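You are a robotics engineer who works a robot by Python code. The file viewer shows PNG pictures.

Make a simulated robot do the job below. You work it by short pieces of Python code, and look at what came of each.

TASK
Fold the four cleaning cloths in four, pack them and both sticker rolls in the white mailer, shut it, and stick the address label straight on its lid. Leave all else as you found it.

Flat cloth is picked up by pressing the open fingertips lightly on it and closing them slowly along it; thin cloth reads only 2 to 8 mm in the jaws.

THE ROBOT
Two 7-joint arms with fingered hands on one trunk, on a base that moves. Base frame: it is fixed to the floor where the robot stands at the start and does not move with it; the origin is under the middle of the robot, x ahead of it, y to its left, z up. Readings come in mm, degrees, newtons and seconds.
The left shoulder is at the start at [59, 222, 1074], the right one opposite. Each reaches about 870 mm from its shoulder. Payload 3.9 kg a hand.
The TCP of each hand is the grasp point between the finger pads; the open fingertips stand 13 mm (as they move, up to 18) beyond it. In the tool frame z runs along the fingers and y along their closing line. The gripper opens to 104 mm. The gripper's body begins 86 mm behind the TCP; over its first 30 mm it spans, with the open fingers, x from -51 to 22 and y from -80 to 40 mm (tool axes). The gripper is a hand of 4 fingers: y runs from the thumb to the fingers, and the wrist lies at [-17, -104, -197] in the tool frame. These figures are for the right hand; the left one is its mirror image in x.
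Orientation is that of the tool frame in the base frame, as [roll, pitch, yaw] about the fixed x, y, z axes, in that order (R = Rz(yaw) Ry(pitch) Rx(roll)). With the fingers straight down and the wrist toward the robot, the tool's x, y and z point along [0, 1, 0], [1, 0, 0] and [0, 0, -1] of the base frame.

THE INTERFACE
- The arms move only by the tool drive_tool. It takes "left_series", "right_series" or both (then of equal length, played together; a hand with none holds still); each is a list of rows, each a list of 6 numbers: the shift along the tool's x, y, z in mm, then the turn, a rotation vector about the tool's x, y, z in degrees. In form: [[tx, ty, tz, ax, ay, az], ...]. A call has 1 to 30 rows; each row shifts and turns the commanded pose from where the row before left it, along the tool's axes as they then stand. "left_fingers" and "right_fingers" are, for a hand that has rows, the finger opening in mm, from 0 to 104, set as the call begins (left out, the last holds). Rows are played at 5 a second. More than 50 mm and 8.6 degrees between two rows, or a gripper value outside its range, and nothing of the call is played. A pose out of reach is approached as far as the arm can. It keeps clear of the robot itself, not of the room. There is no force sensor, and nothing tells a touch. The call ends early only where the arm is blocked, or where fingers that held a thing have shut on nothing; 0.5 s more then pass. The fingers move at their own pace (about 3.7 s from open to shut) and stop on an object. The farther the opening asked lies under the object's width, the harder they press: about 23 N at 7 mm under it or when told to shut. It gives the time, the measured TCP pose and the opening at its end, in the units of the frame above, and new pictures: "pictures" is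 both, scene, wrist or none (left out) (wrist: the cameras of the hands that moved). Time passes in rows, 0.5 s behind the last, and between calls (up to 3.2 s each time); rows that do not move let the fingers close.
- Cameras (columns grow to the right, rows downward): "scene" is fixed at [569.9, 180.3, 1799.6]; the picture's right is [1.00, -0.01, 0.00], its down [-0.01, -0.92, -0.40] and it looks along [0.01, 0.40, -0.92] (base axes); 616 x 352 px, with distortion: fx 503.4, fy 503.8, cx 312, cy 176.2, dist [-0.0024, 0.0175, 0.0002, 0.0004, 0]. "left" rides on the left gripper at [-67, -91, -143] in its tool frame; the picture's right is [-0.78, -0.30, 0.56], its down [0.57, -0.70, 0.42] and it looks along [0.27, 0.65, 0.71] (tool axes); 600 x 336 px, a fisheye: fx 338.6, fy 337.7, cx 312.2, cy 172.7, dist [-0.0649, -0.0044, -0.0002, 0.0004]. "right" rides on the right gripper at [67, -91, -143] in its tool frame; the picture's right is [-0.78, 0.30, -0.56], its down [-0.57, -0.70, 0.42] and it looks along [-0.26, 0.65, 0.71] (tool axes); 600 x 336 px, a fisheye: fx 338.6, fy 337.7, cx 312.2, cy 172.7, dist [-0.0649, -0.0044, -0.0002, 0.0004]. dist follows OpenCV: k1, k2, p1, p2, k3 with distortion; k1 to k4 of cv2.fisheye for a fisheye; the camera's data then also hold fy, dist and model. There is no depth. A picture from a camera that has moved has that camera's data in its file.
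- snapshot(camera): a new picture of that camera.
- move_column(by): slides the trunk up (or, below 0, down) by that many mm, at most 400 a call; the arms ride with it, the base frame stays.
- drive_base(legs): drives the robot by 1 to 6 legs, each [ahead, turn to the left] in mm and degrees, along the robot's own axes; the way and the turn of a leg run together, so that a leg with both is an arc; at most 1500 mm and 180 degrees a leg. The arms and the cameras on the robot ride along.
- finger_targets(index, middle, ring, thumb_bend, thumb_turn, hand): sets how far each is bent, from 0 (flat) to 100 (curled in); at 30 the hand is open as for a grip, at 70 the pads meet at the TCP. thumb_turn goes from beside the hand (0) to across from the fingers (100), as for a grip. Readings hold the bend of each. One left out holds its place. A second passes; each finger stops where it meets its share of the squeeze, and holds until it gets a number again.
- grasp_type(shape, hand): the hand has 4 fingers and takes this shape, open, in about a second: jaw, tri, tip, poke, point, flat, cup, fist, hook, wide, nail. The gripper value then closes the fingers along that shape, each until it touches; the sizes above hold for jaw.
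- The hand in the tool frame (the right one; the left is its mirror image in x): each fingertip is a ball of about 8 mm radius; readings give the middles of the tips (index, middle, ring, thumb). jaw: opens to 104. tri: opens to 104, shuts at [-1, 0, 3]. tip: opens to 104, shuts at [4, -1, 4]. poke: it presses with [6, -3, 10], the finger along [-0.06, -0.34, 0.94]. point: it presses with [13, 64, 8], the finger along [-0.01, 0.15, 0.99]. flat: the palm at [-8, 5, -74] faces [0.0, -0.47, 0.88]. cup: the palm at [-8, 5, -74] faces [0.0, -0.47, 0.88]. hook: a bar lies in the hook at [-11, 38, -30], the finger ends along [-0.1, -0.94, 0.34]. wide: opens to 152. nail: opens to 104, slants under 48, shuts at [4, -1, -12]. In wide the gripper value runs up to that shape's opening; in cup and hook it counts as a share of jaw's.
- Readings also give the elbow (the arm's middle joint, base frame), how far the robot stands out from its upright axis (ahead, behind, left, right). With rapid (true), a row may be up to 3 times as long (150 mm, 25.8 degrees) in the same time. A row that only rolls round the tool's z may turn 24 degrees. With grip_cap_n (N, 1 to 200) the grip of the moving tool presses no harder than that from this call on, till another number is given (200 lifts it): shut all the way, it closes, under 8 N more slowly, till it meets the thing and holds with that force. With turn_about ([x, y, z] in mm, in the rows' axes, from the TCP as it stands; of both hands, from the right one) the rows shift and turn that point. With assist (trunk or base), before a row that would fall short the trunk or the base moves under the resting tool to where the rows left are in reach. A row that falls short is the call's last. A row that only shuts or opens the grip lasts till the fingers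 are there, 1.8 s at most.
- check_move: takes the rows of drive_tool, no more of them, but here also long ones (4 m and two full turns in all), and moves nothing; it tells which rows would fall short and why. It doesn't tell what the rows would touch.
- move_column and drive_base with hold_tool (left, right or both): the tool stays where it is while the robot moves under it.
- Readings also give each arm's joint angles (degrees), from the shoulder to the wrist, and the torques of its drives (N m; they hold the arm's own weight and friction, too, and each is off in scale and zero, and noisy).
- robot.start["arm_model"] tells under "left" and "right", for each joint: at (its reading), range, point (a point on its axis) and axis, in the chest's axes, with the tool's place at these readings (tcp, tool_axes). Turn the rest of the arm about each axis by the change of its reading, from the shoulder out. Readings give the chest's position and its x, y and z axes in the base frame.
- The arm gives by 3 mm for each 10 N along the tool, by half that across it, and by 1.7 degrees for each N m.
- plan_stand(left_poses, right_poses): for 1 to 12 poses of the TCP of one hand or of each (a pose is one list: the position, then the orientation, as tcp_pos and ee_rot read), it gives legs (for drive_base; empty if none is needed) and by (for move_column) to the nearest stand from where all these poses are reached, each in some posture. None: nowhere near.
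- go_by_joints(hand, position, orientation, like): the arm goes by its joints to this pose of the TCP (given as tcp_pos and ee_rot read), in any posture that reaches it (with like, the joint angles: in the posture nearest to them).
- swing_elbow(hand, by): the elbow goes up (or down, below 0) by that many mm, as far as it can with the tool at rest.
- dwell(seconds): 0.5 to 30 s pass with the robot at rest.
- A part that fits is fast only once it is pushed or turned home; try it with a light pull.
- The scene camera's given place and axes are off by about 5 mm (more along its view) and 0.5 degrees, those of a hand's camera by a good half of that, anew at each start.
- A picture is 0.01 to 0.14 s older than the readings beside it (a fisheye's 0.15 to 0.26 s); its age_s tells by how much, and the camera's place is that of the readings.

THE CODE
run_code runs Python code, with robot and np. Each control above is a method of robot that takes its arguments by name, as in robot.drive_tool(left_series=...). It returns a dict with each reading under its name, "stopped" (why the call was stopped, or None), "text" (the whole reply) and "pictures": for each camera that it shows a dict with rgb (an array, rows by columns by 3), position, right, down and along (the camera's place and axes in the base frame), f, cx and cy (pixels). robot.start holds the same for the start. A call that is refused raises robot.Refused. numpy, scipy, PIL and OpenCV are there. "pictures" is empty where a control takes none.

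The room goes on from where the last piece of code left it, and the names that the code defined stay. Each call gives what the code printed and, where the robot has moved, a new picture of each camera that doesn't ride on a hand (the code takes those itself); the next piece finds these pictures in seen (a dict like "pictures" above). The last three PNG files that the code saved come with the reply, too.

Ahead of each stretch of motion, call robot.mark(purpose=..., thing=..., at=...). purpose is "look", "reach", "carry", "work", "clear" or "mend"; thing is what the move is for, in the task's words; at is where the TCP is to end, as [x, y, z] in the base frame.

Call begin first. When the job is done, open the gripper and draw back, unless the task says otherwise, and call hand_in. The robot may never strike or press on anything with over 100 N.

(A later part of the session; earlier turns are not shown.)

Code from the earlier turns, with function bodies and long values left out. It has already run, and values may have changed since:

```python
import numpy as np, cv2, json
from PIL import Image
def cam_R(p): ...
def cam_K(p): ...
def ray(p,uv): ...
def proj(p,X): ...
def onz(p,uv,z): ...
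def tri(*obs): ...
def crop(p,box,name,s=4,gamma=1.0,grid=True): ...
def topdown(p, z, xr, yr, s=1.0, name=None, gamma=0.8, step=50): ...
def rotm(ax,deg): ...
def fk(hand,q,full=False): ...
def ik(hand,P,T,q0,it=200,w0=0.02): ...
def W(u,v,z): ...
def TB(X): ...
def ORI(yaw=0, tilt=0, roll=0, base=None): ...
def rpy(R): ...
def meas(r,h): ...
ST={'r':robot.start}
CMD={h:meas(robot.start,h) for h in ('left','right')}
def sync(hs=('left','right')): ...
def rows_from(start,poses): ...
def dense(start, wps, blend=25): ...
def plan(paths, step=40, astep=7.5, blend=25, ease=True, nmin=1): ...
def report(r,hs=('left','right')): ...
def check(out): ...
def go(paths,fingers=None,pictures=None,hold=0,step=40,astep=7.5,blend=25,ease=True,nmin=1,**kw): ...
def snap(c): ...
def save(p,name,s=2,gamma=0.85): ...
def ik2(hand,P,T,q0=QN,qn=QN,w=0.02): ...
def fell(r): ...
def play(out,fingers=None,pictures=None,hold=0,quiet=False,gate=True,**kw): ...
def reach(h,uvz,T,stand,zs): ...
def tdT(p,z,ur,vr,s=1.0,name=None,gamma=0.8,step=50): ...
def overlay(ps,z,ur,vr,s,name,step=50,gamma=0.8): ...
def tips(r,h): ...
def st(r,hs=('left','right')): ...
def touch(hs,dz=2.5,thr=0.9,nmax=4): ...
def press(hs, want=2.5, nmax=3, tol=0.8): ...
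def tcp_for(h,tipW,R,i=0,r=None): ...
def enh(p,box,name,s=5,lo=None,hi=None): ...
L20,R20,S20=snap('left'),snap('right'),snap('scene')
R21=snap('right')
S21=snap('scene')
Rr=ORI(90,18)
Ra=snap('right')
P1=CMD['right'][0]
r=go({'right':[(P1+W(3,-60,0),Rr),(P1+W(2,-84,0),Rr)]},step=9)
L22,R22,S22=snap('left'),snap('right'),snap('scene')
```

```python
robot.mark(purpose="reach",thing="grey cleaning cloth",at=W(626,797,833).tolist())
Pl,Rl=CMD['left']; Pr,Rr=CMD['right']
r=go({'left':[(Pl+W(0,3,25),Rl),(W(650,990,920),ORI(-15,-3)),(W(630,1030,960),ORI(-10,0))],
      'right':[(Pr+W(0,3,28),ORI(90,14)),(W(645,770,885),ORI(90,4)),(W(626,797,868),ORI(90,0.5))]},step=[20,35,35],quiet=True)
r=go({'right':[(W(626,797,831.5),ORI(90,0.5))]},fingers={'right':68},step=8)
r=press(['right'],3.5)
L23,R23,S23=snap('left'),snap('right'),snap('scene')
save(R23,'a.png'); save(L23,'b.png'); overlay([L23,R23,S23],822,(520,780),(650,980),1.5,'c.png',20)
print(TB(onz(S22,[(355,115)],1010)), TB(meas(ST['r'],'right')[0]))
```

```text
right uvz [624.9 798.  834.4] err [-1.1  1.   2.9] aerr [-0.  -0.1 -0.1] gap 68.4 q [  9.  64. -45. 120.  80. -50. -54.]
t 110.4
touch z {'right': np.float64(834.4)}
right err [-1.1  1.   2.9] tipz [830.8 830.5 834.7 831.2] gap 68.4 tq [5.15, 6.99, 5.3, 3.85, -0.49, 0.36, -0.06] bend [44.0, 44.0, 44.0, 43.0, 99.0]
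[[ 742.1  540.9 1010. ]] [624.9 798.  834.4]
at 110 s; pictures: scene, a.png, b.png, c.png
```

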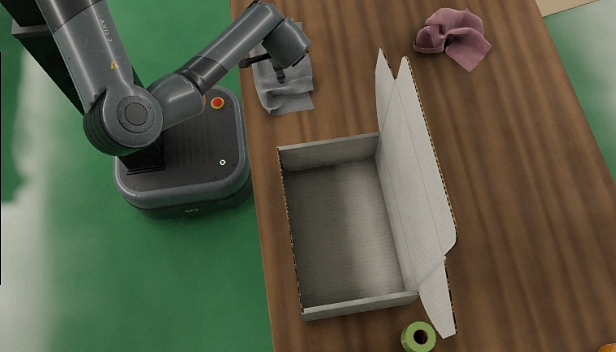

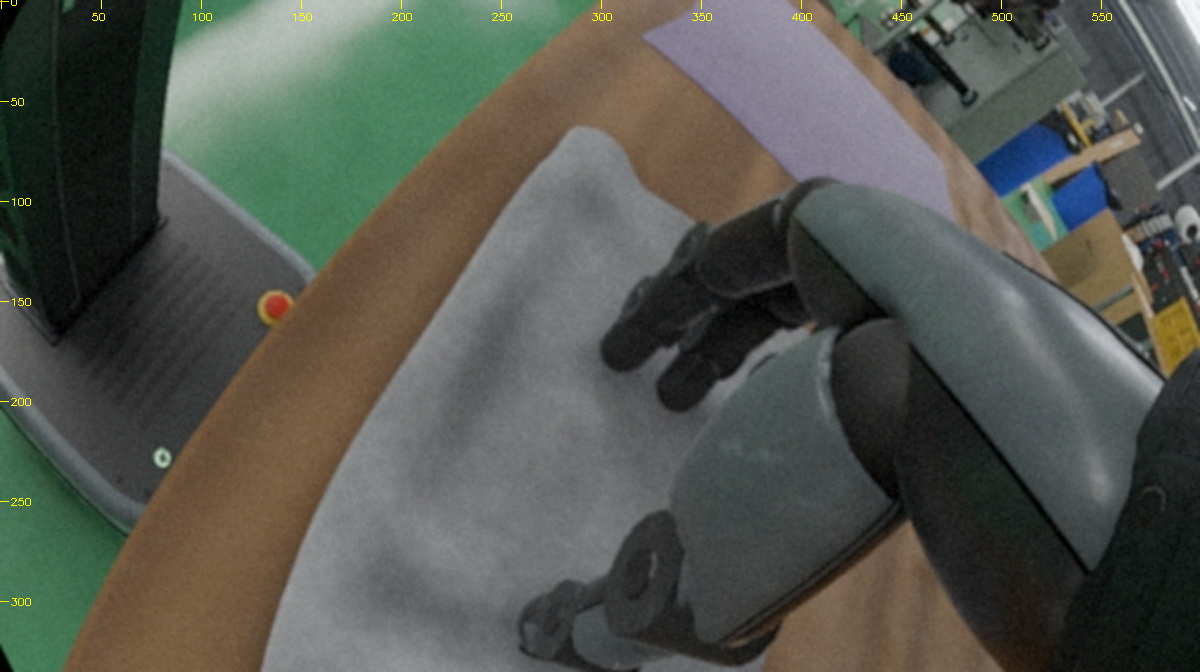

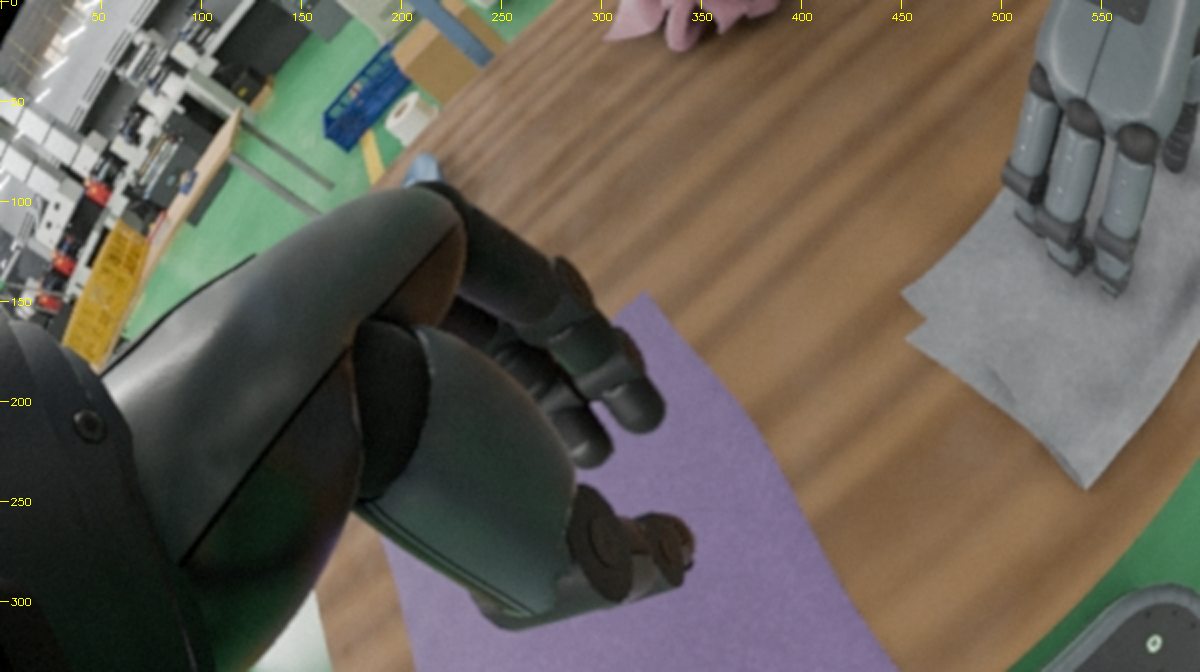

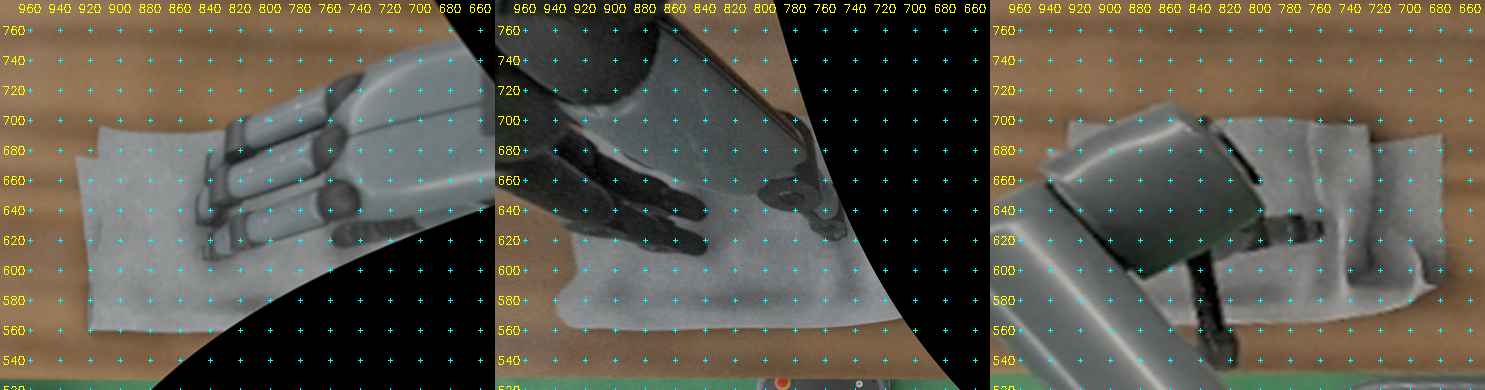

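```python
robot.mark(purpose="work",thing="grey cleaning cloth",at=W(626,797,831).tolist())
r=play({'right':[(CMD['right'][0]-[0,0,0.7],CMD['right'][1])]},fingers={'right':0},hold=11); st(r,['right']); print(r['right_fingertips'])
L24,R24,S24=snap('left'),snap('right'),snap('scene')
save(R24,'a.png'); crop(L24,(420,20,600,260),'b.png',4,1.2); overlay([L24,R24,S24],822,(520,780),(650,980),1.5,'c.png',20)
```

```text
right uvz [625.8 798.2 835.9] err [-0.2  1.2  5.1] aerr [-0.  -0.2 -0.2] gap 0.0 q [  9.  64. -45. 120.  80. -50. -54.]
t 116.1
right err [-0.2  1.2  5.1] tipz [832.1 831.5 836.7 832.7] gap 0.0 tq [3.51, 6.75, 3.78, 2.54, -0.43, -0.02, -0.14] bend [70.0, 71.0, 72.0, 68.0, 100.0]
[[7.3, 2.7, 3.8], [-11.1, 4.2, 4.5], [-29.7, -0.1, -0.7], [-0.6, -13.4, 3.1]]
at 116 s; pictures: scene, a.png, b.png, c.png
```

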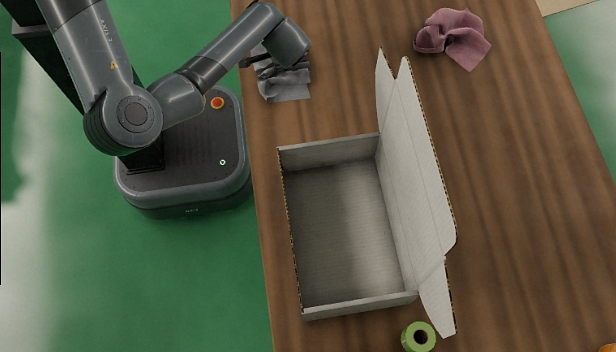

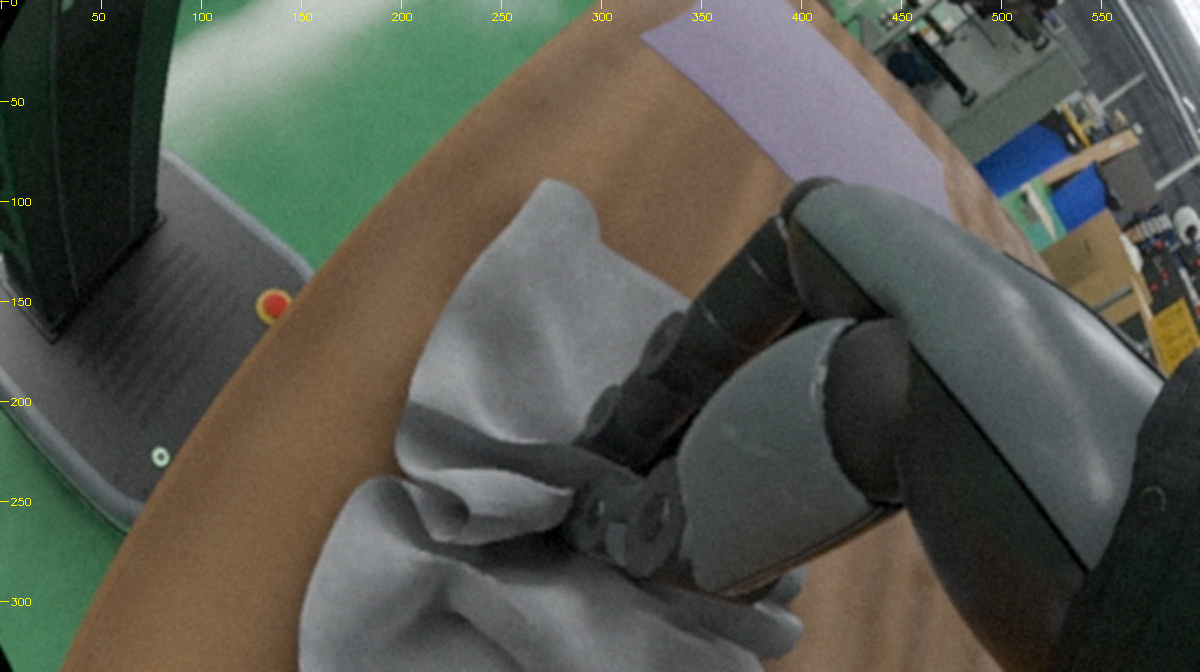

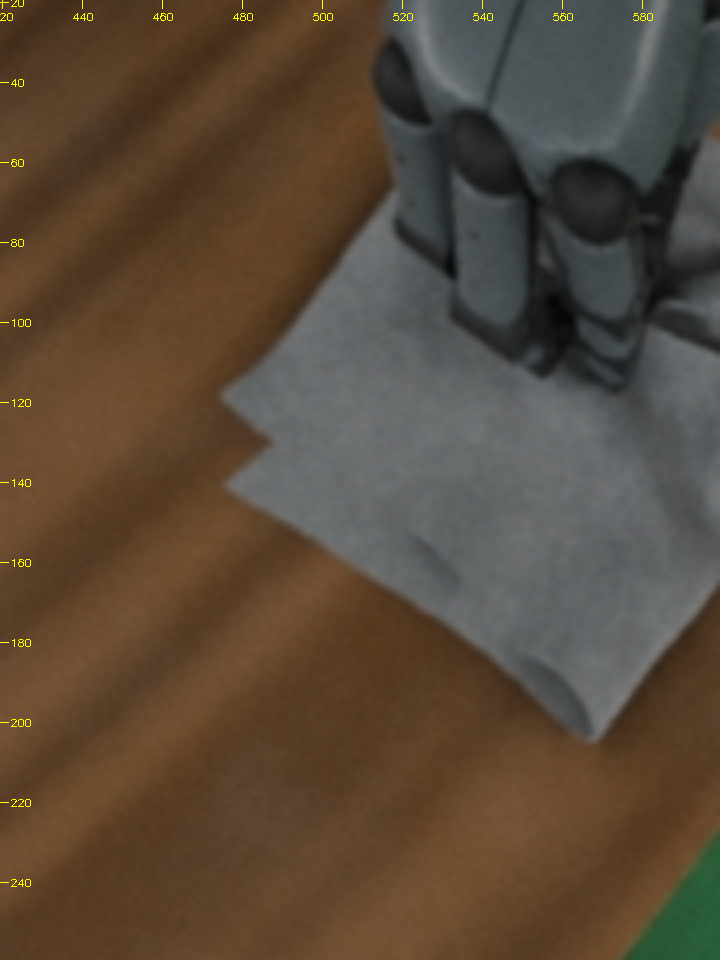

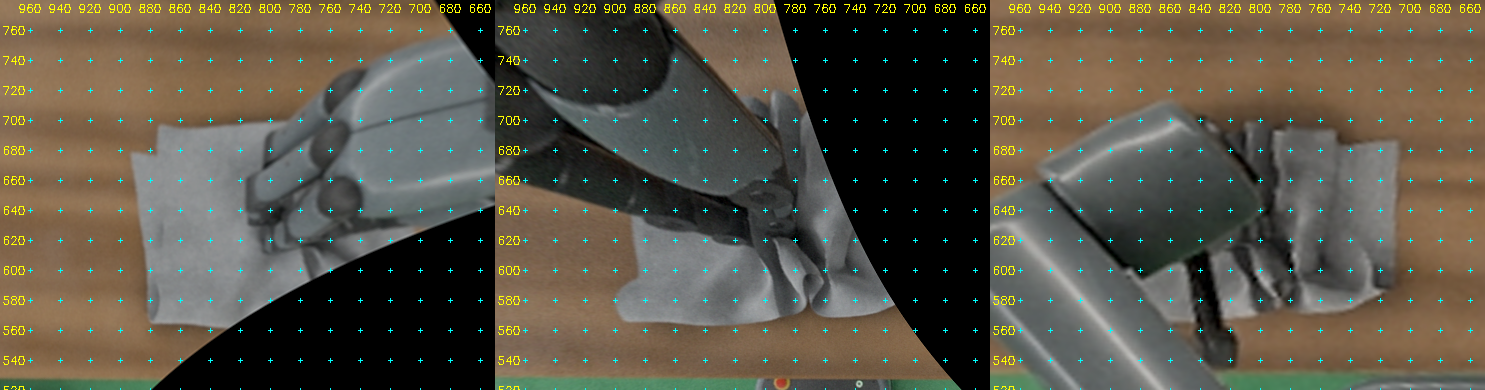

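```python
r=go({'right':[(W(628,797,865),ORI(90,0)),(W(660,790,975),ORI(90,-5))]},step=[14,25])
L25,R25,S25=snap('left'),snap('right'),snap('scene')
save(R25,'a.png'); crop(L25,(420,0,600,240),'b.png',4,1.2); crop(S25,(240,0,360,120),'c.png',7)
```

```text
right uvz [658.  790.2 975.8] err [-2.   0.2  0.8] aerr [ 0.   0.1 -0.1] gap 0.0 q [ 19.  74. -34. 132.  89. -63. -41.]
t 118.4
at 119 s; pictures: scene, a.png, b.png, c.png
```

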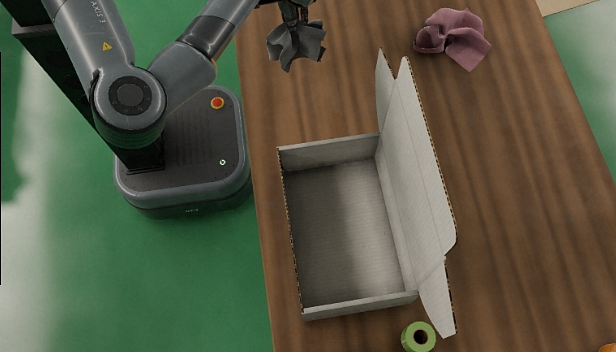

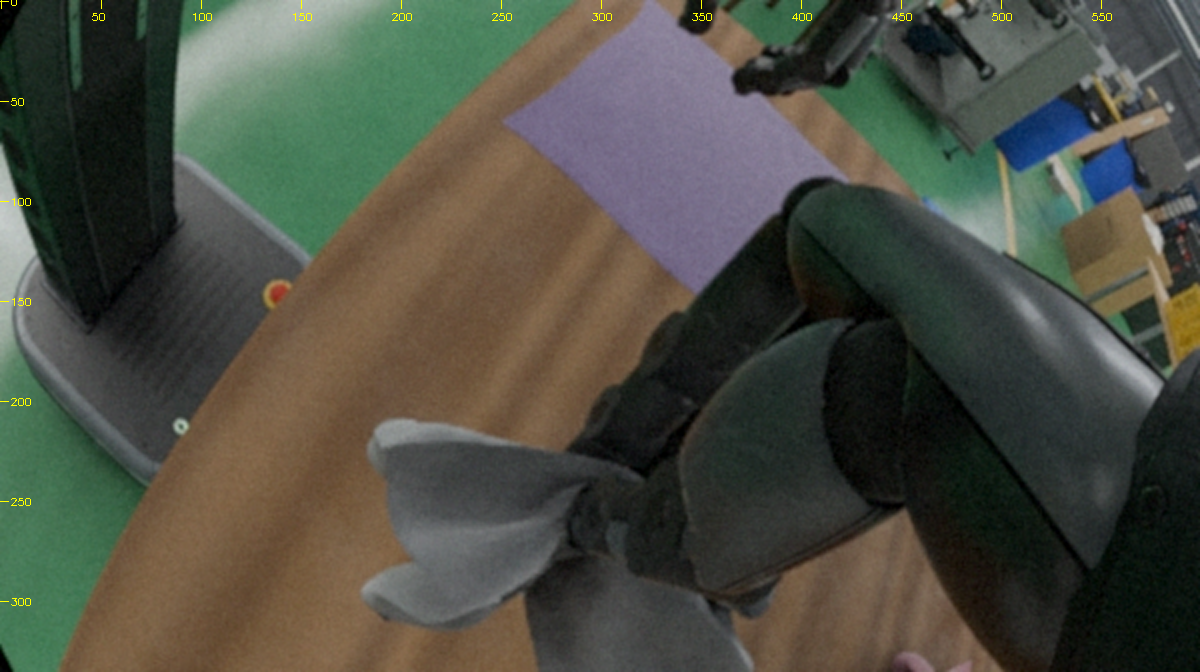

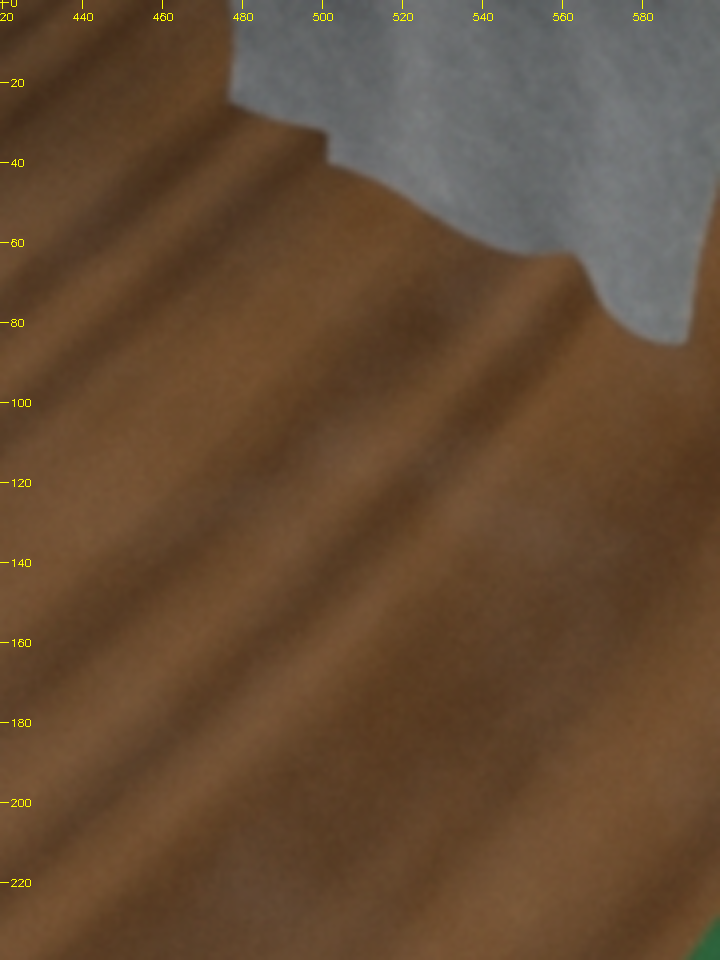

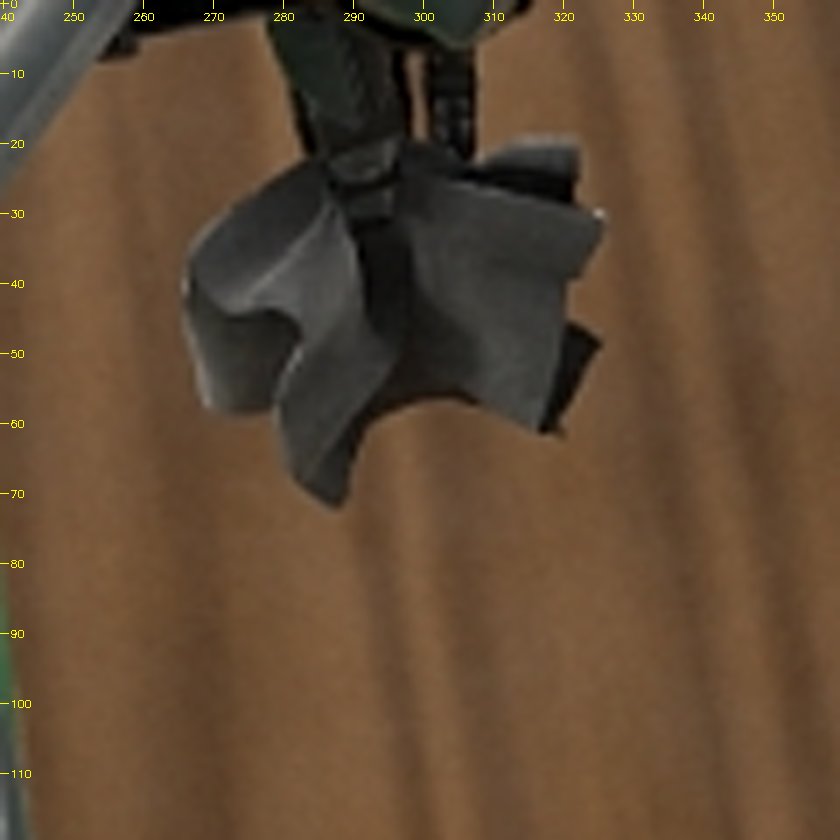

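```python
robot.mark(purpose="carry",thing="grey cleaning cloth",at=W(685,440,842).tolist())
pl={'right':[(W(680,680,1060),ORI(88,-12)),(W(685,480,1062),ORI(88,-22)),(W(685,320,1030),ORI(88,-25))]}
out=plan(pl,step=36,blend=60); print(check(out))
r=play(out)
R26,S26=snap('right'),snap('scene')
save(R26,'a.png'); crop(S26,(250,100,460,352),'b.png',4)
```

```text
every row is in reach
right fingertips at the last pose, as now bent (base frame): [[621.0, 418.0, 1026.0], [639.0, 421.0, 1026.0], [657.0, 421.0, 1031.0], [631.0, 406.0, 1033.0]]
right uvz [ 683.9  320.3 1030.5] err [-1.1  0.3  0.5] aerr [ 0.2  0.2 -0. ] gap 0.0 q [  18.   88.  -22.   74.  102.  -87. -100.]
t 122.2
at 122 s; pictures: scene, a.png, b.png
```

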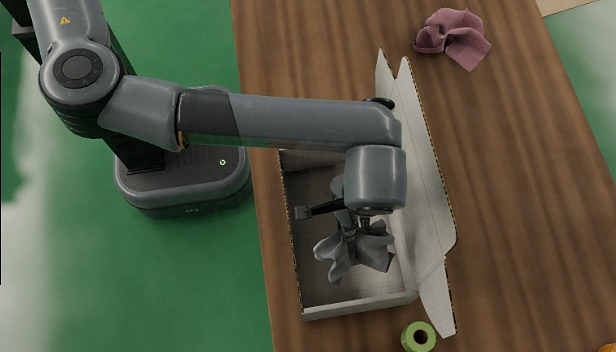

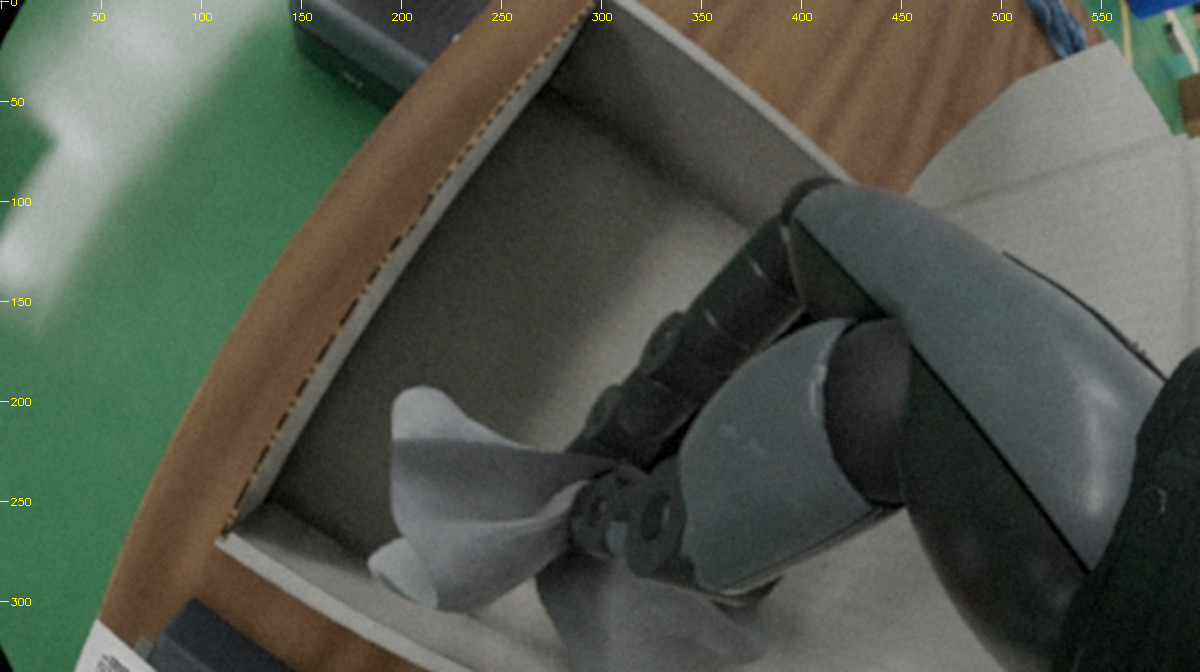

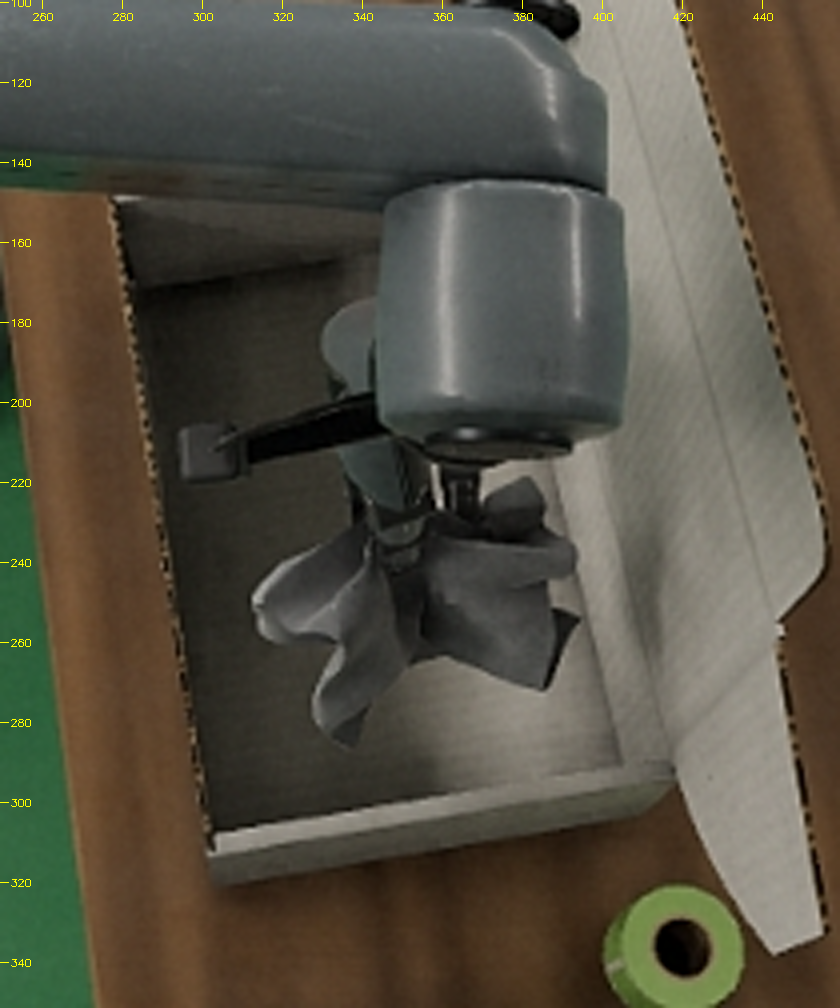

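```python
print('FR top, FL floor, FR floor',TB(onz(R26,[(108,271)],925)),TB(onz(R26,[(274,43),(134,251)],823)))
pl={'right':[(W(685,303,950),ORI(88,-25)),(W(685,335,915),ORI(89,-25)),(W(685,405,858),ORI(90,-25)),(W(685,440,846),ORI(90,-25))]}
r=go(pl,step=[30,18,18,14],blend=20)
R27,S27=snap('right'),snap('scene')
save(R27,'a.png'); crop(S27,(250,100,460,352),'b.png',4)
```

```text
FR top, FL floor, FR floor [[589.9 216.6 925. ]] [[598.3 528.8 823. ]
 [596.1 224.5 823. ]]
right uvz [682.9 439.7 846.8] err [-2.1 -0.3  0.8] aerr [ 0.1 -0.  -0.2] gap 0.0 q [ 10.  74. -32.  87.  88. -68. -87.]
t 126.1
at 126 s; pictures: scene, a.png, b.png
```

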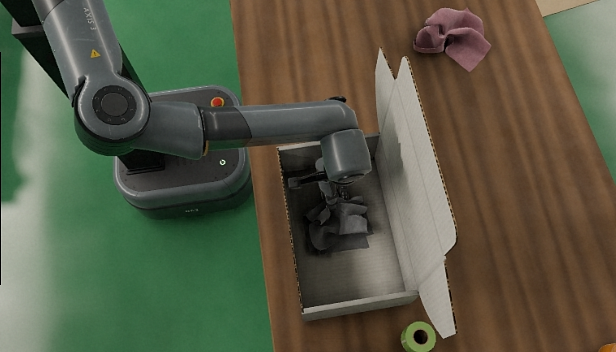

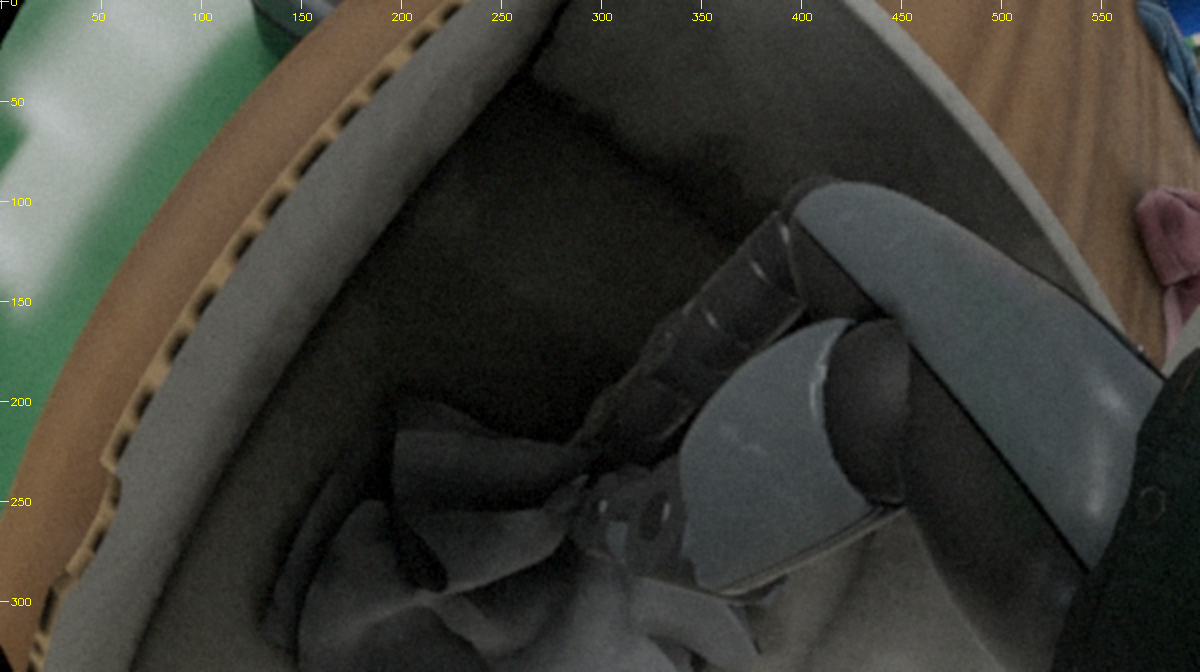

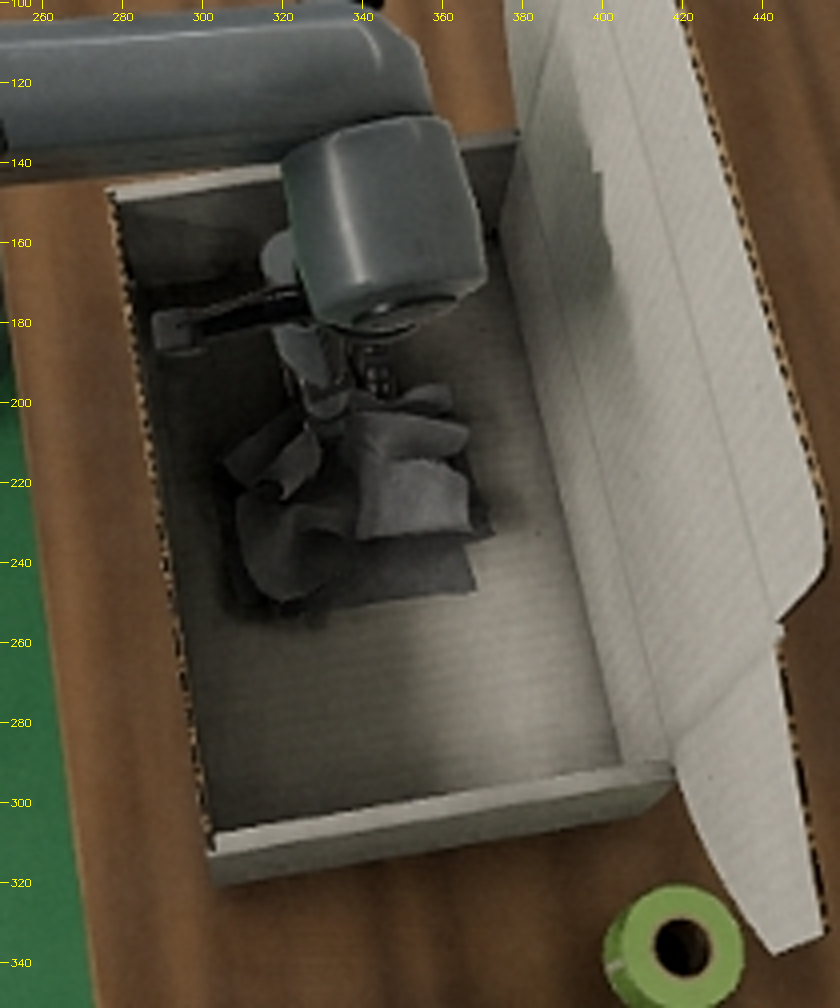

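```python
robot.mark(purpose="clear",thing="grey cleaning cloth",at=W(680,420,960).tolist())
r=play({'right':[(W(685,440,848),ORI(90,-25))]},fingers={'right':36},hold=5,quiet=True)
Ra=snap('right')
pl={'right':[(W(685,452,885),ORI(90,-20)),(W(680,430,960),ORI(60,-8)),(W(675,400,975),ORI(30,-3))]}
r=go(pl,step=[18,35,35])
R28,S28=snap('right'),snap('scene')
enh(Ra,(100,150,450,336),'a.png',3); enh(R28,(0,0,600,336),'b.png',2); enh(S28,(270,150,420,320),'c.png',6,hi=170)
```

```text
right uvz [673.7 400.3 975.7] err [-1.3  0.3  0.7] aerr [-0.3 -0.2 -0.1] gap 36.1 q [-34. 102.   7.  92. 135. -40. -58.]
t 130.3
at 130 s; pictures: scene, a.png, b.png, c.png
```

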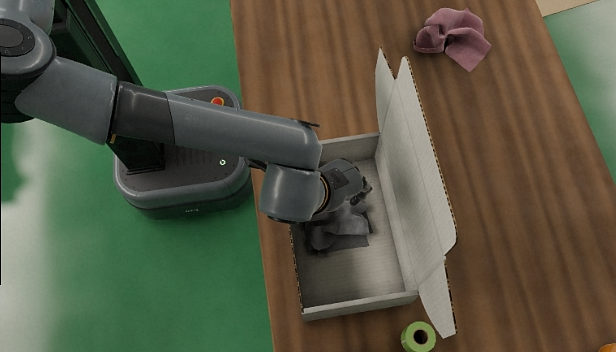

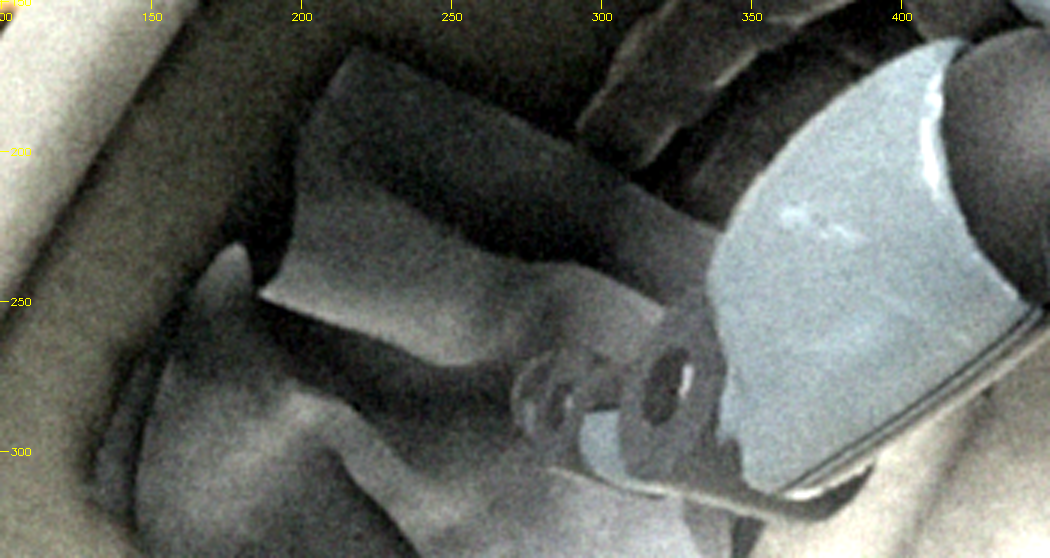

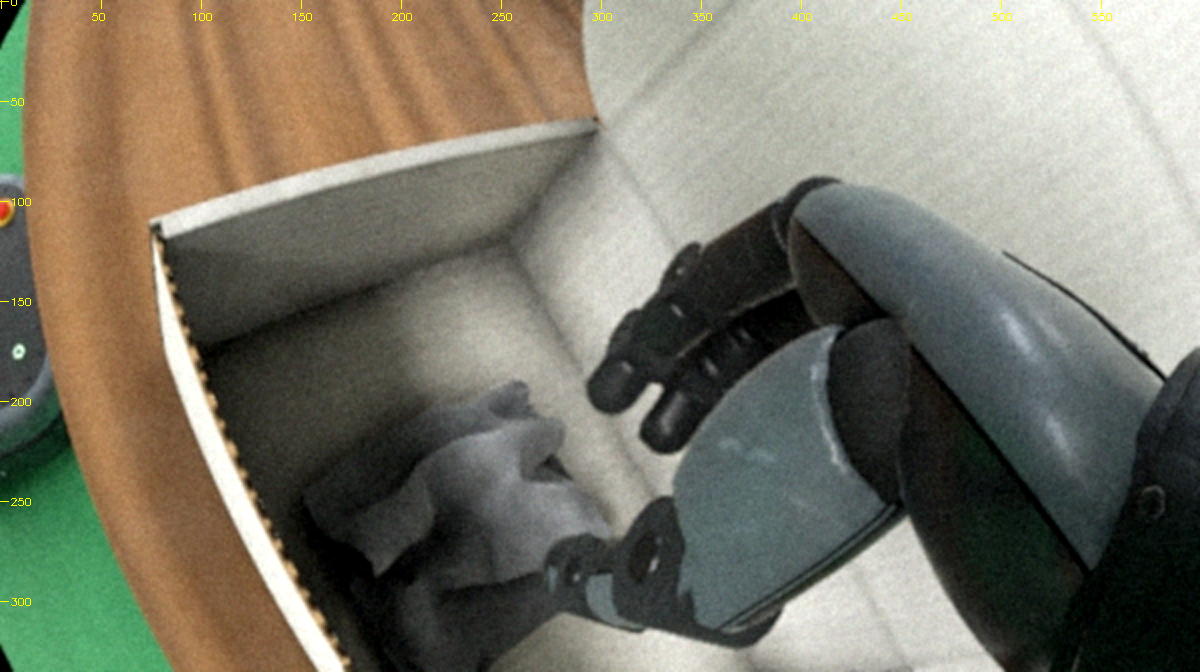

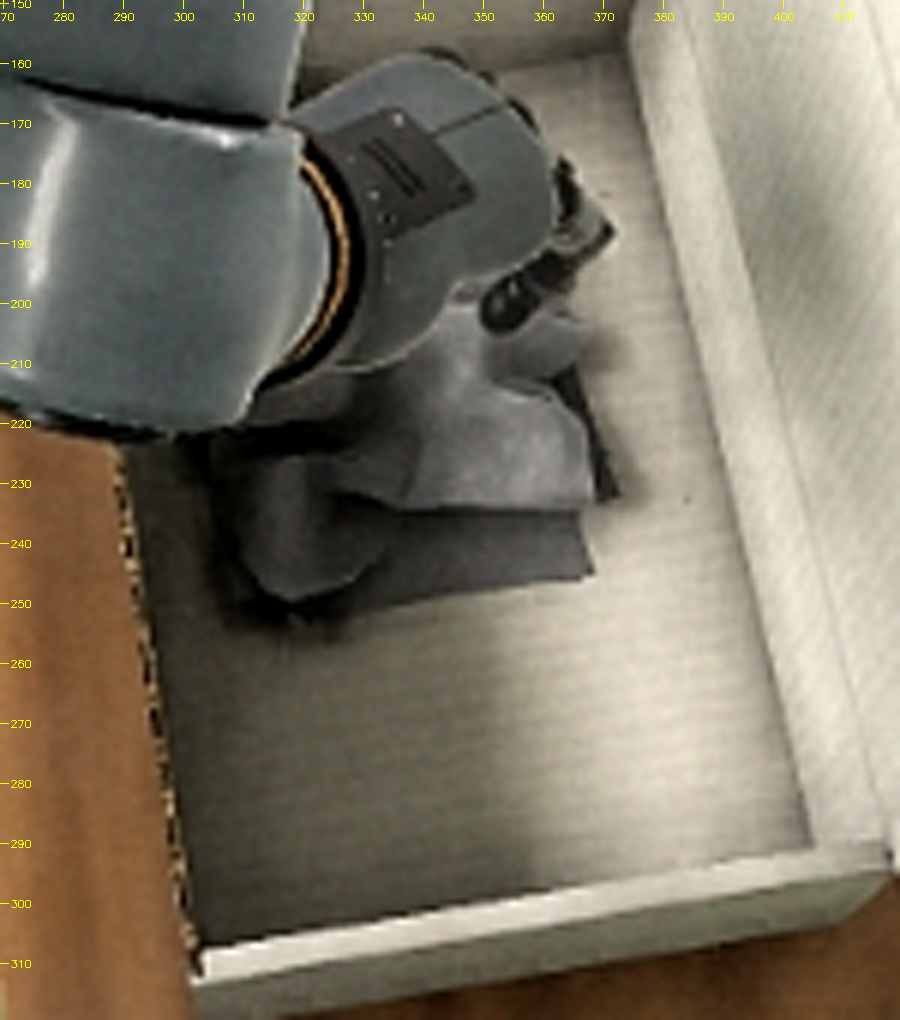

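```python
print(TB(onz(S28,[(368.5,245.5),(373,232),(367.5,233.5),(320,254)],825)))
robot.mark(purpose="mend",thing="grey cleaning cloth",at=W(700,335,900).tolist())
for yaw in (30,10,0):
    print(yaw,check(plan({'right':[(W(700,335,905),ORI(yaw,0)),(W(700,345,835),ORI(yaw,0))]})).split('\n')[0])
```

```text
[[745.8 347.4 825. ]
 [760.5 373.4 825. ]
 [748.9 372.1 825. ]
 [647.5 345.9 825. ]]
30 every row is in reach
10 every row is in reach
0 every row is in reach
at 130 s; pictures: scene
```

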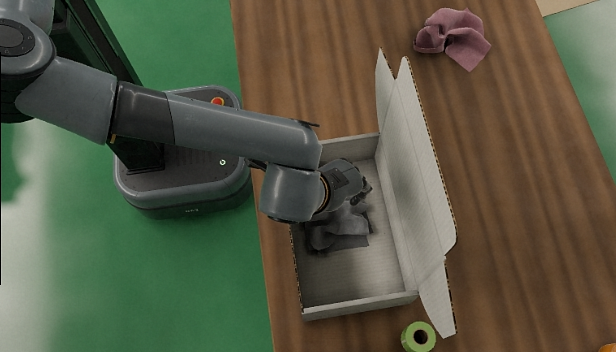

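```python
r=go({'right':[(W(690,322,885),ORI(5,0))]},fingers={'right':44},step=30)
def avg(c,n=4):
    ps=[snap(c) for _ in range(n)]; q=dict(ps[-1]); q['rgb']=np.mean([p['rgb'].astype(float) for p in ps],0).round().astype(np.uint8); return q
R29,S29=avg('right'),snap('scene')
enh(R29,(0,0,600,336),'a.png',2); enh(R29,(120,80,360,300),'b.png',5)
q=dict(R29); q['rgb']=np.clip(R29['rgb'].astype(float)*1.8,0,255).astype(np.uint8)
overlay([q],825,(600,800),(300,520),4,'c.png',20)
```

```text
right uvz [688.1 322.  886. ] err [-1.9  0.   1. ] aerr [ 0.1 -0.2  0.1] gap 43.5 q [ -9.  84. -18.  77. 116. -30. -39.]
t 131.9
at 132 s; pictures: scene, a.png, b.png, c.png
```

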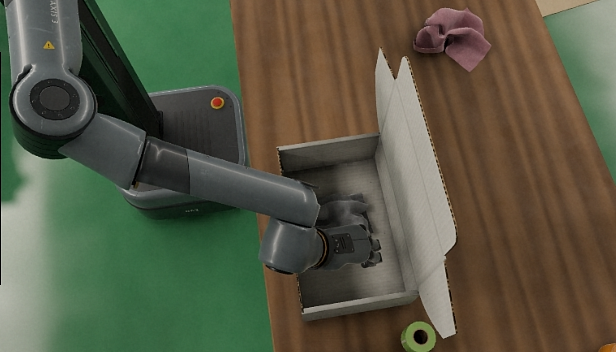

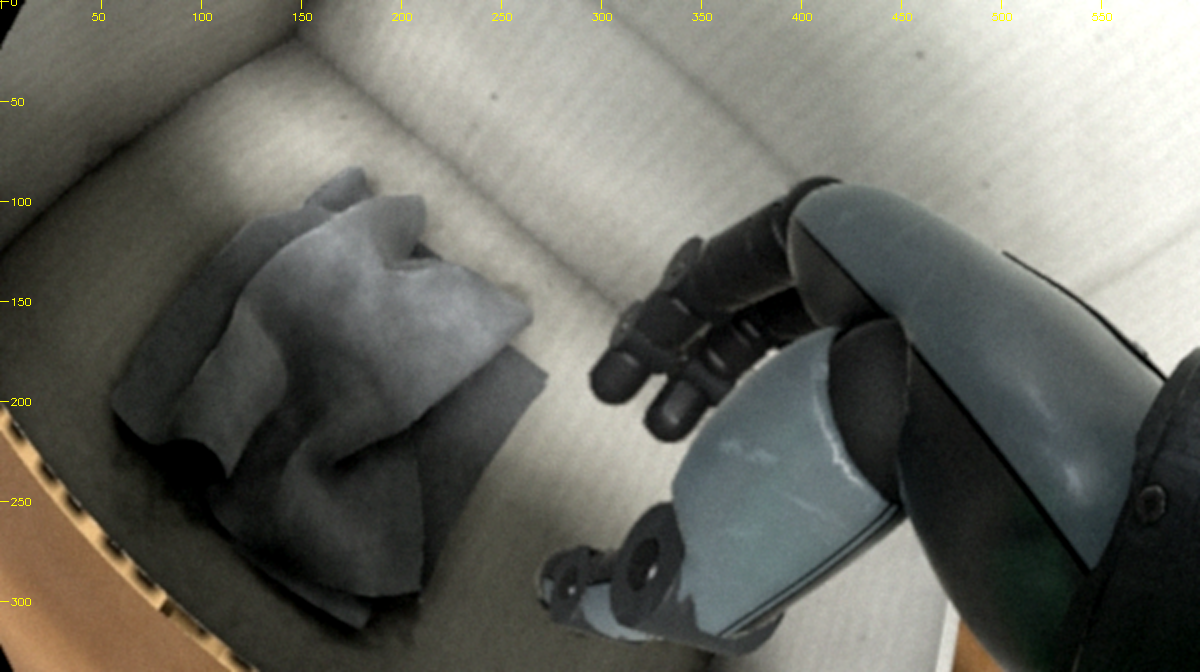

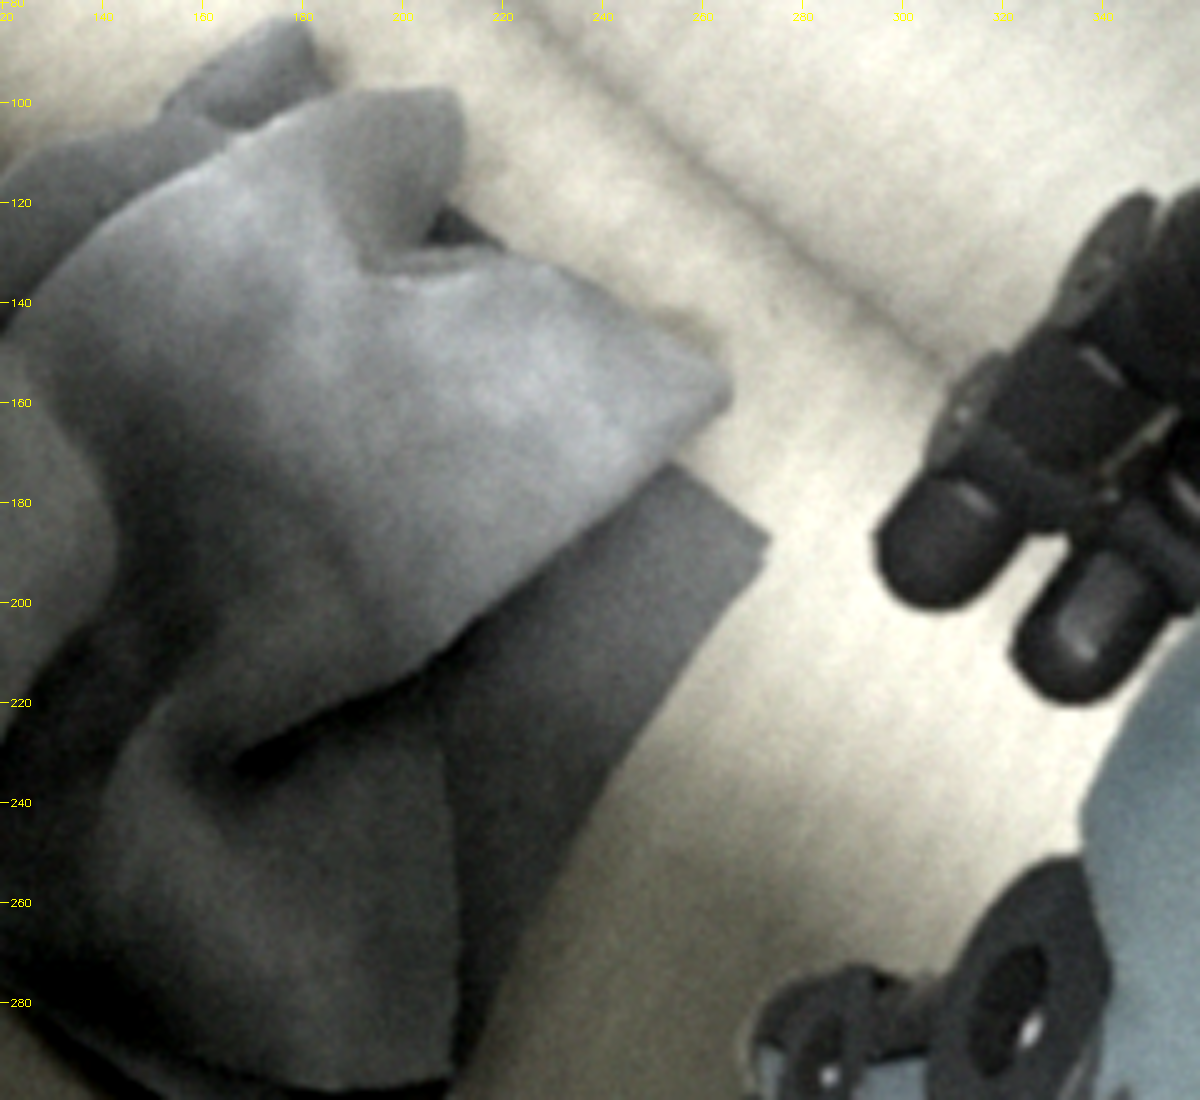

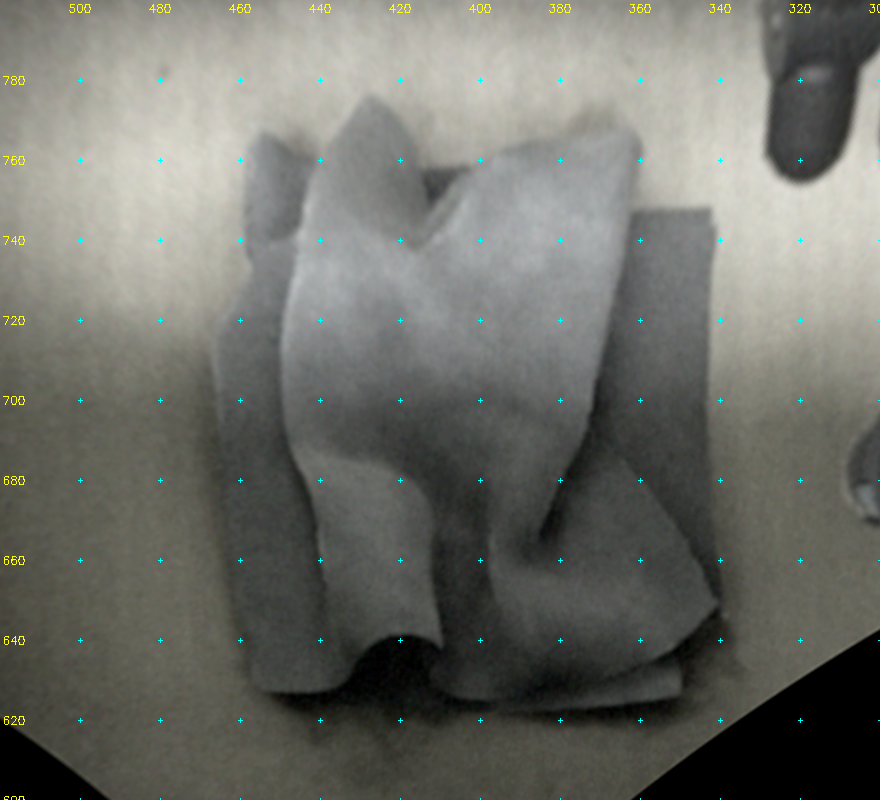

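```python
def drawtips(p,r,hs,name,box=(220,130,420,336),s=5,extra=None):
    q=dict(p); im=enh(p,box,name,s)
    for h in hs:
        P,R=meas(r,h); T=P+np.array(r[h+'_fingertips'])@R.T
        for t in T:
            c=proj(p,t)[0]; rad=p['f']*8/np.linalg.norm(t-p['position'])
            cv2.circle(im,(int((c[0]-box[0]+.5)*s),int((c[1]-box[1]+.5)*s)),int(rad*s),(255,0,0),1)
    Image.fromarray(im).save(name)
drawtips(R29,r,['right'],'a.png')
L29=avg('left'); drawtips(L29,r,['left'],'b.png')
print(r['right_fingertips'],r['left_fingertips'])
X,e=tri((R29,(273,187)),(S28,(368.5,245.5))); print(TB(X),e)
print(TB(onz(R29,[(148,20)],823)),TB(onz(R28,[(254,120)],823)),TB(tri((R29,(148,20)),(R28,(254,120)))[0]))
```

```text
[[9.2, 28.8, 4.0], [-11.0, 29.9, 3.8], [-31.8, 30.2, -0.2], [-0.5, -31.2, 3.1]] [[-8.9, 18.7, 3.4], [10.9, 19.8, 3.3], [30.9, 19.9, -0.1], [0.0, -20.3, 3.5]]
[744.2 344.9 830.9] [[-0.3, -1.6], [-0.2, 0.5]]
[[801.7 532.1 823. ]] [[800.6 531.5 823. ]] [799.2 530.6 825.2]
at 132 s; pictures: a.png, b.png
```

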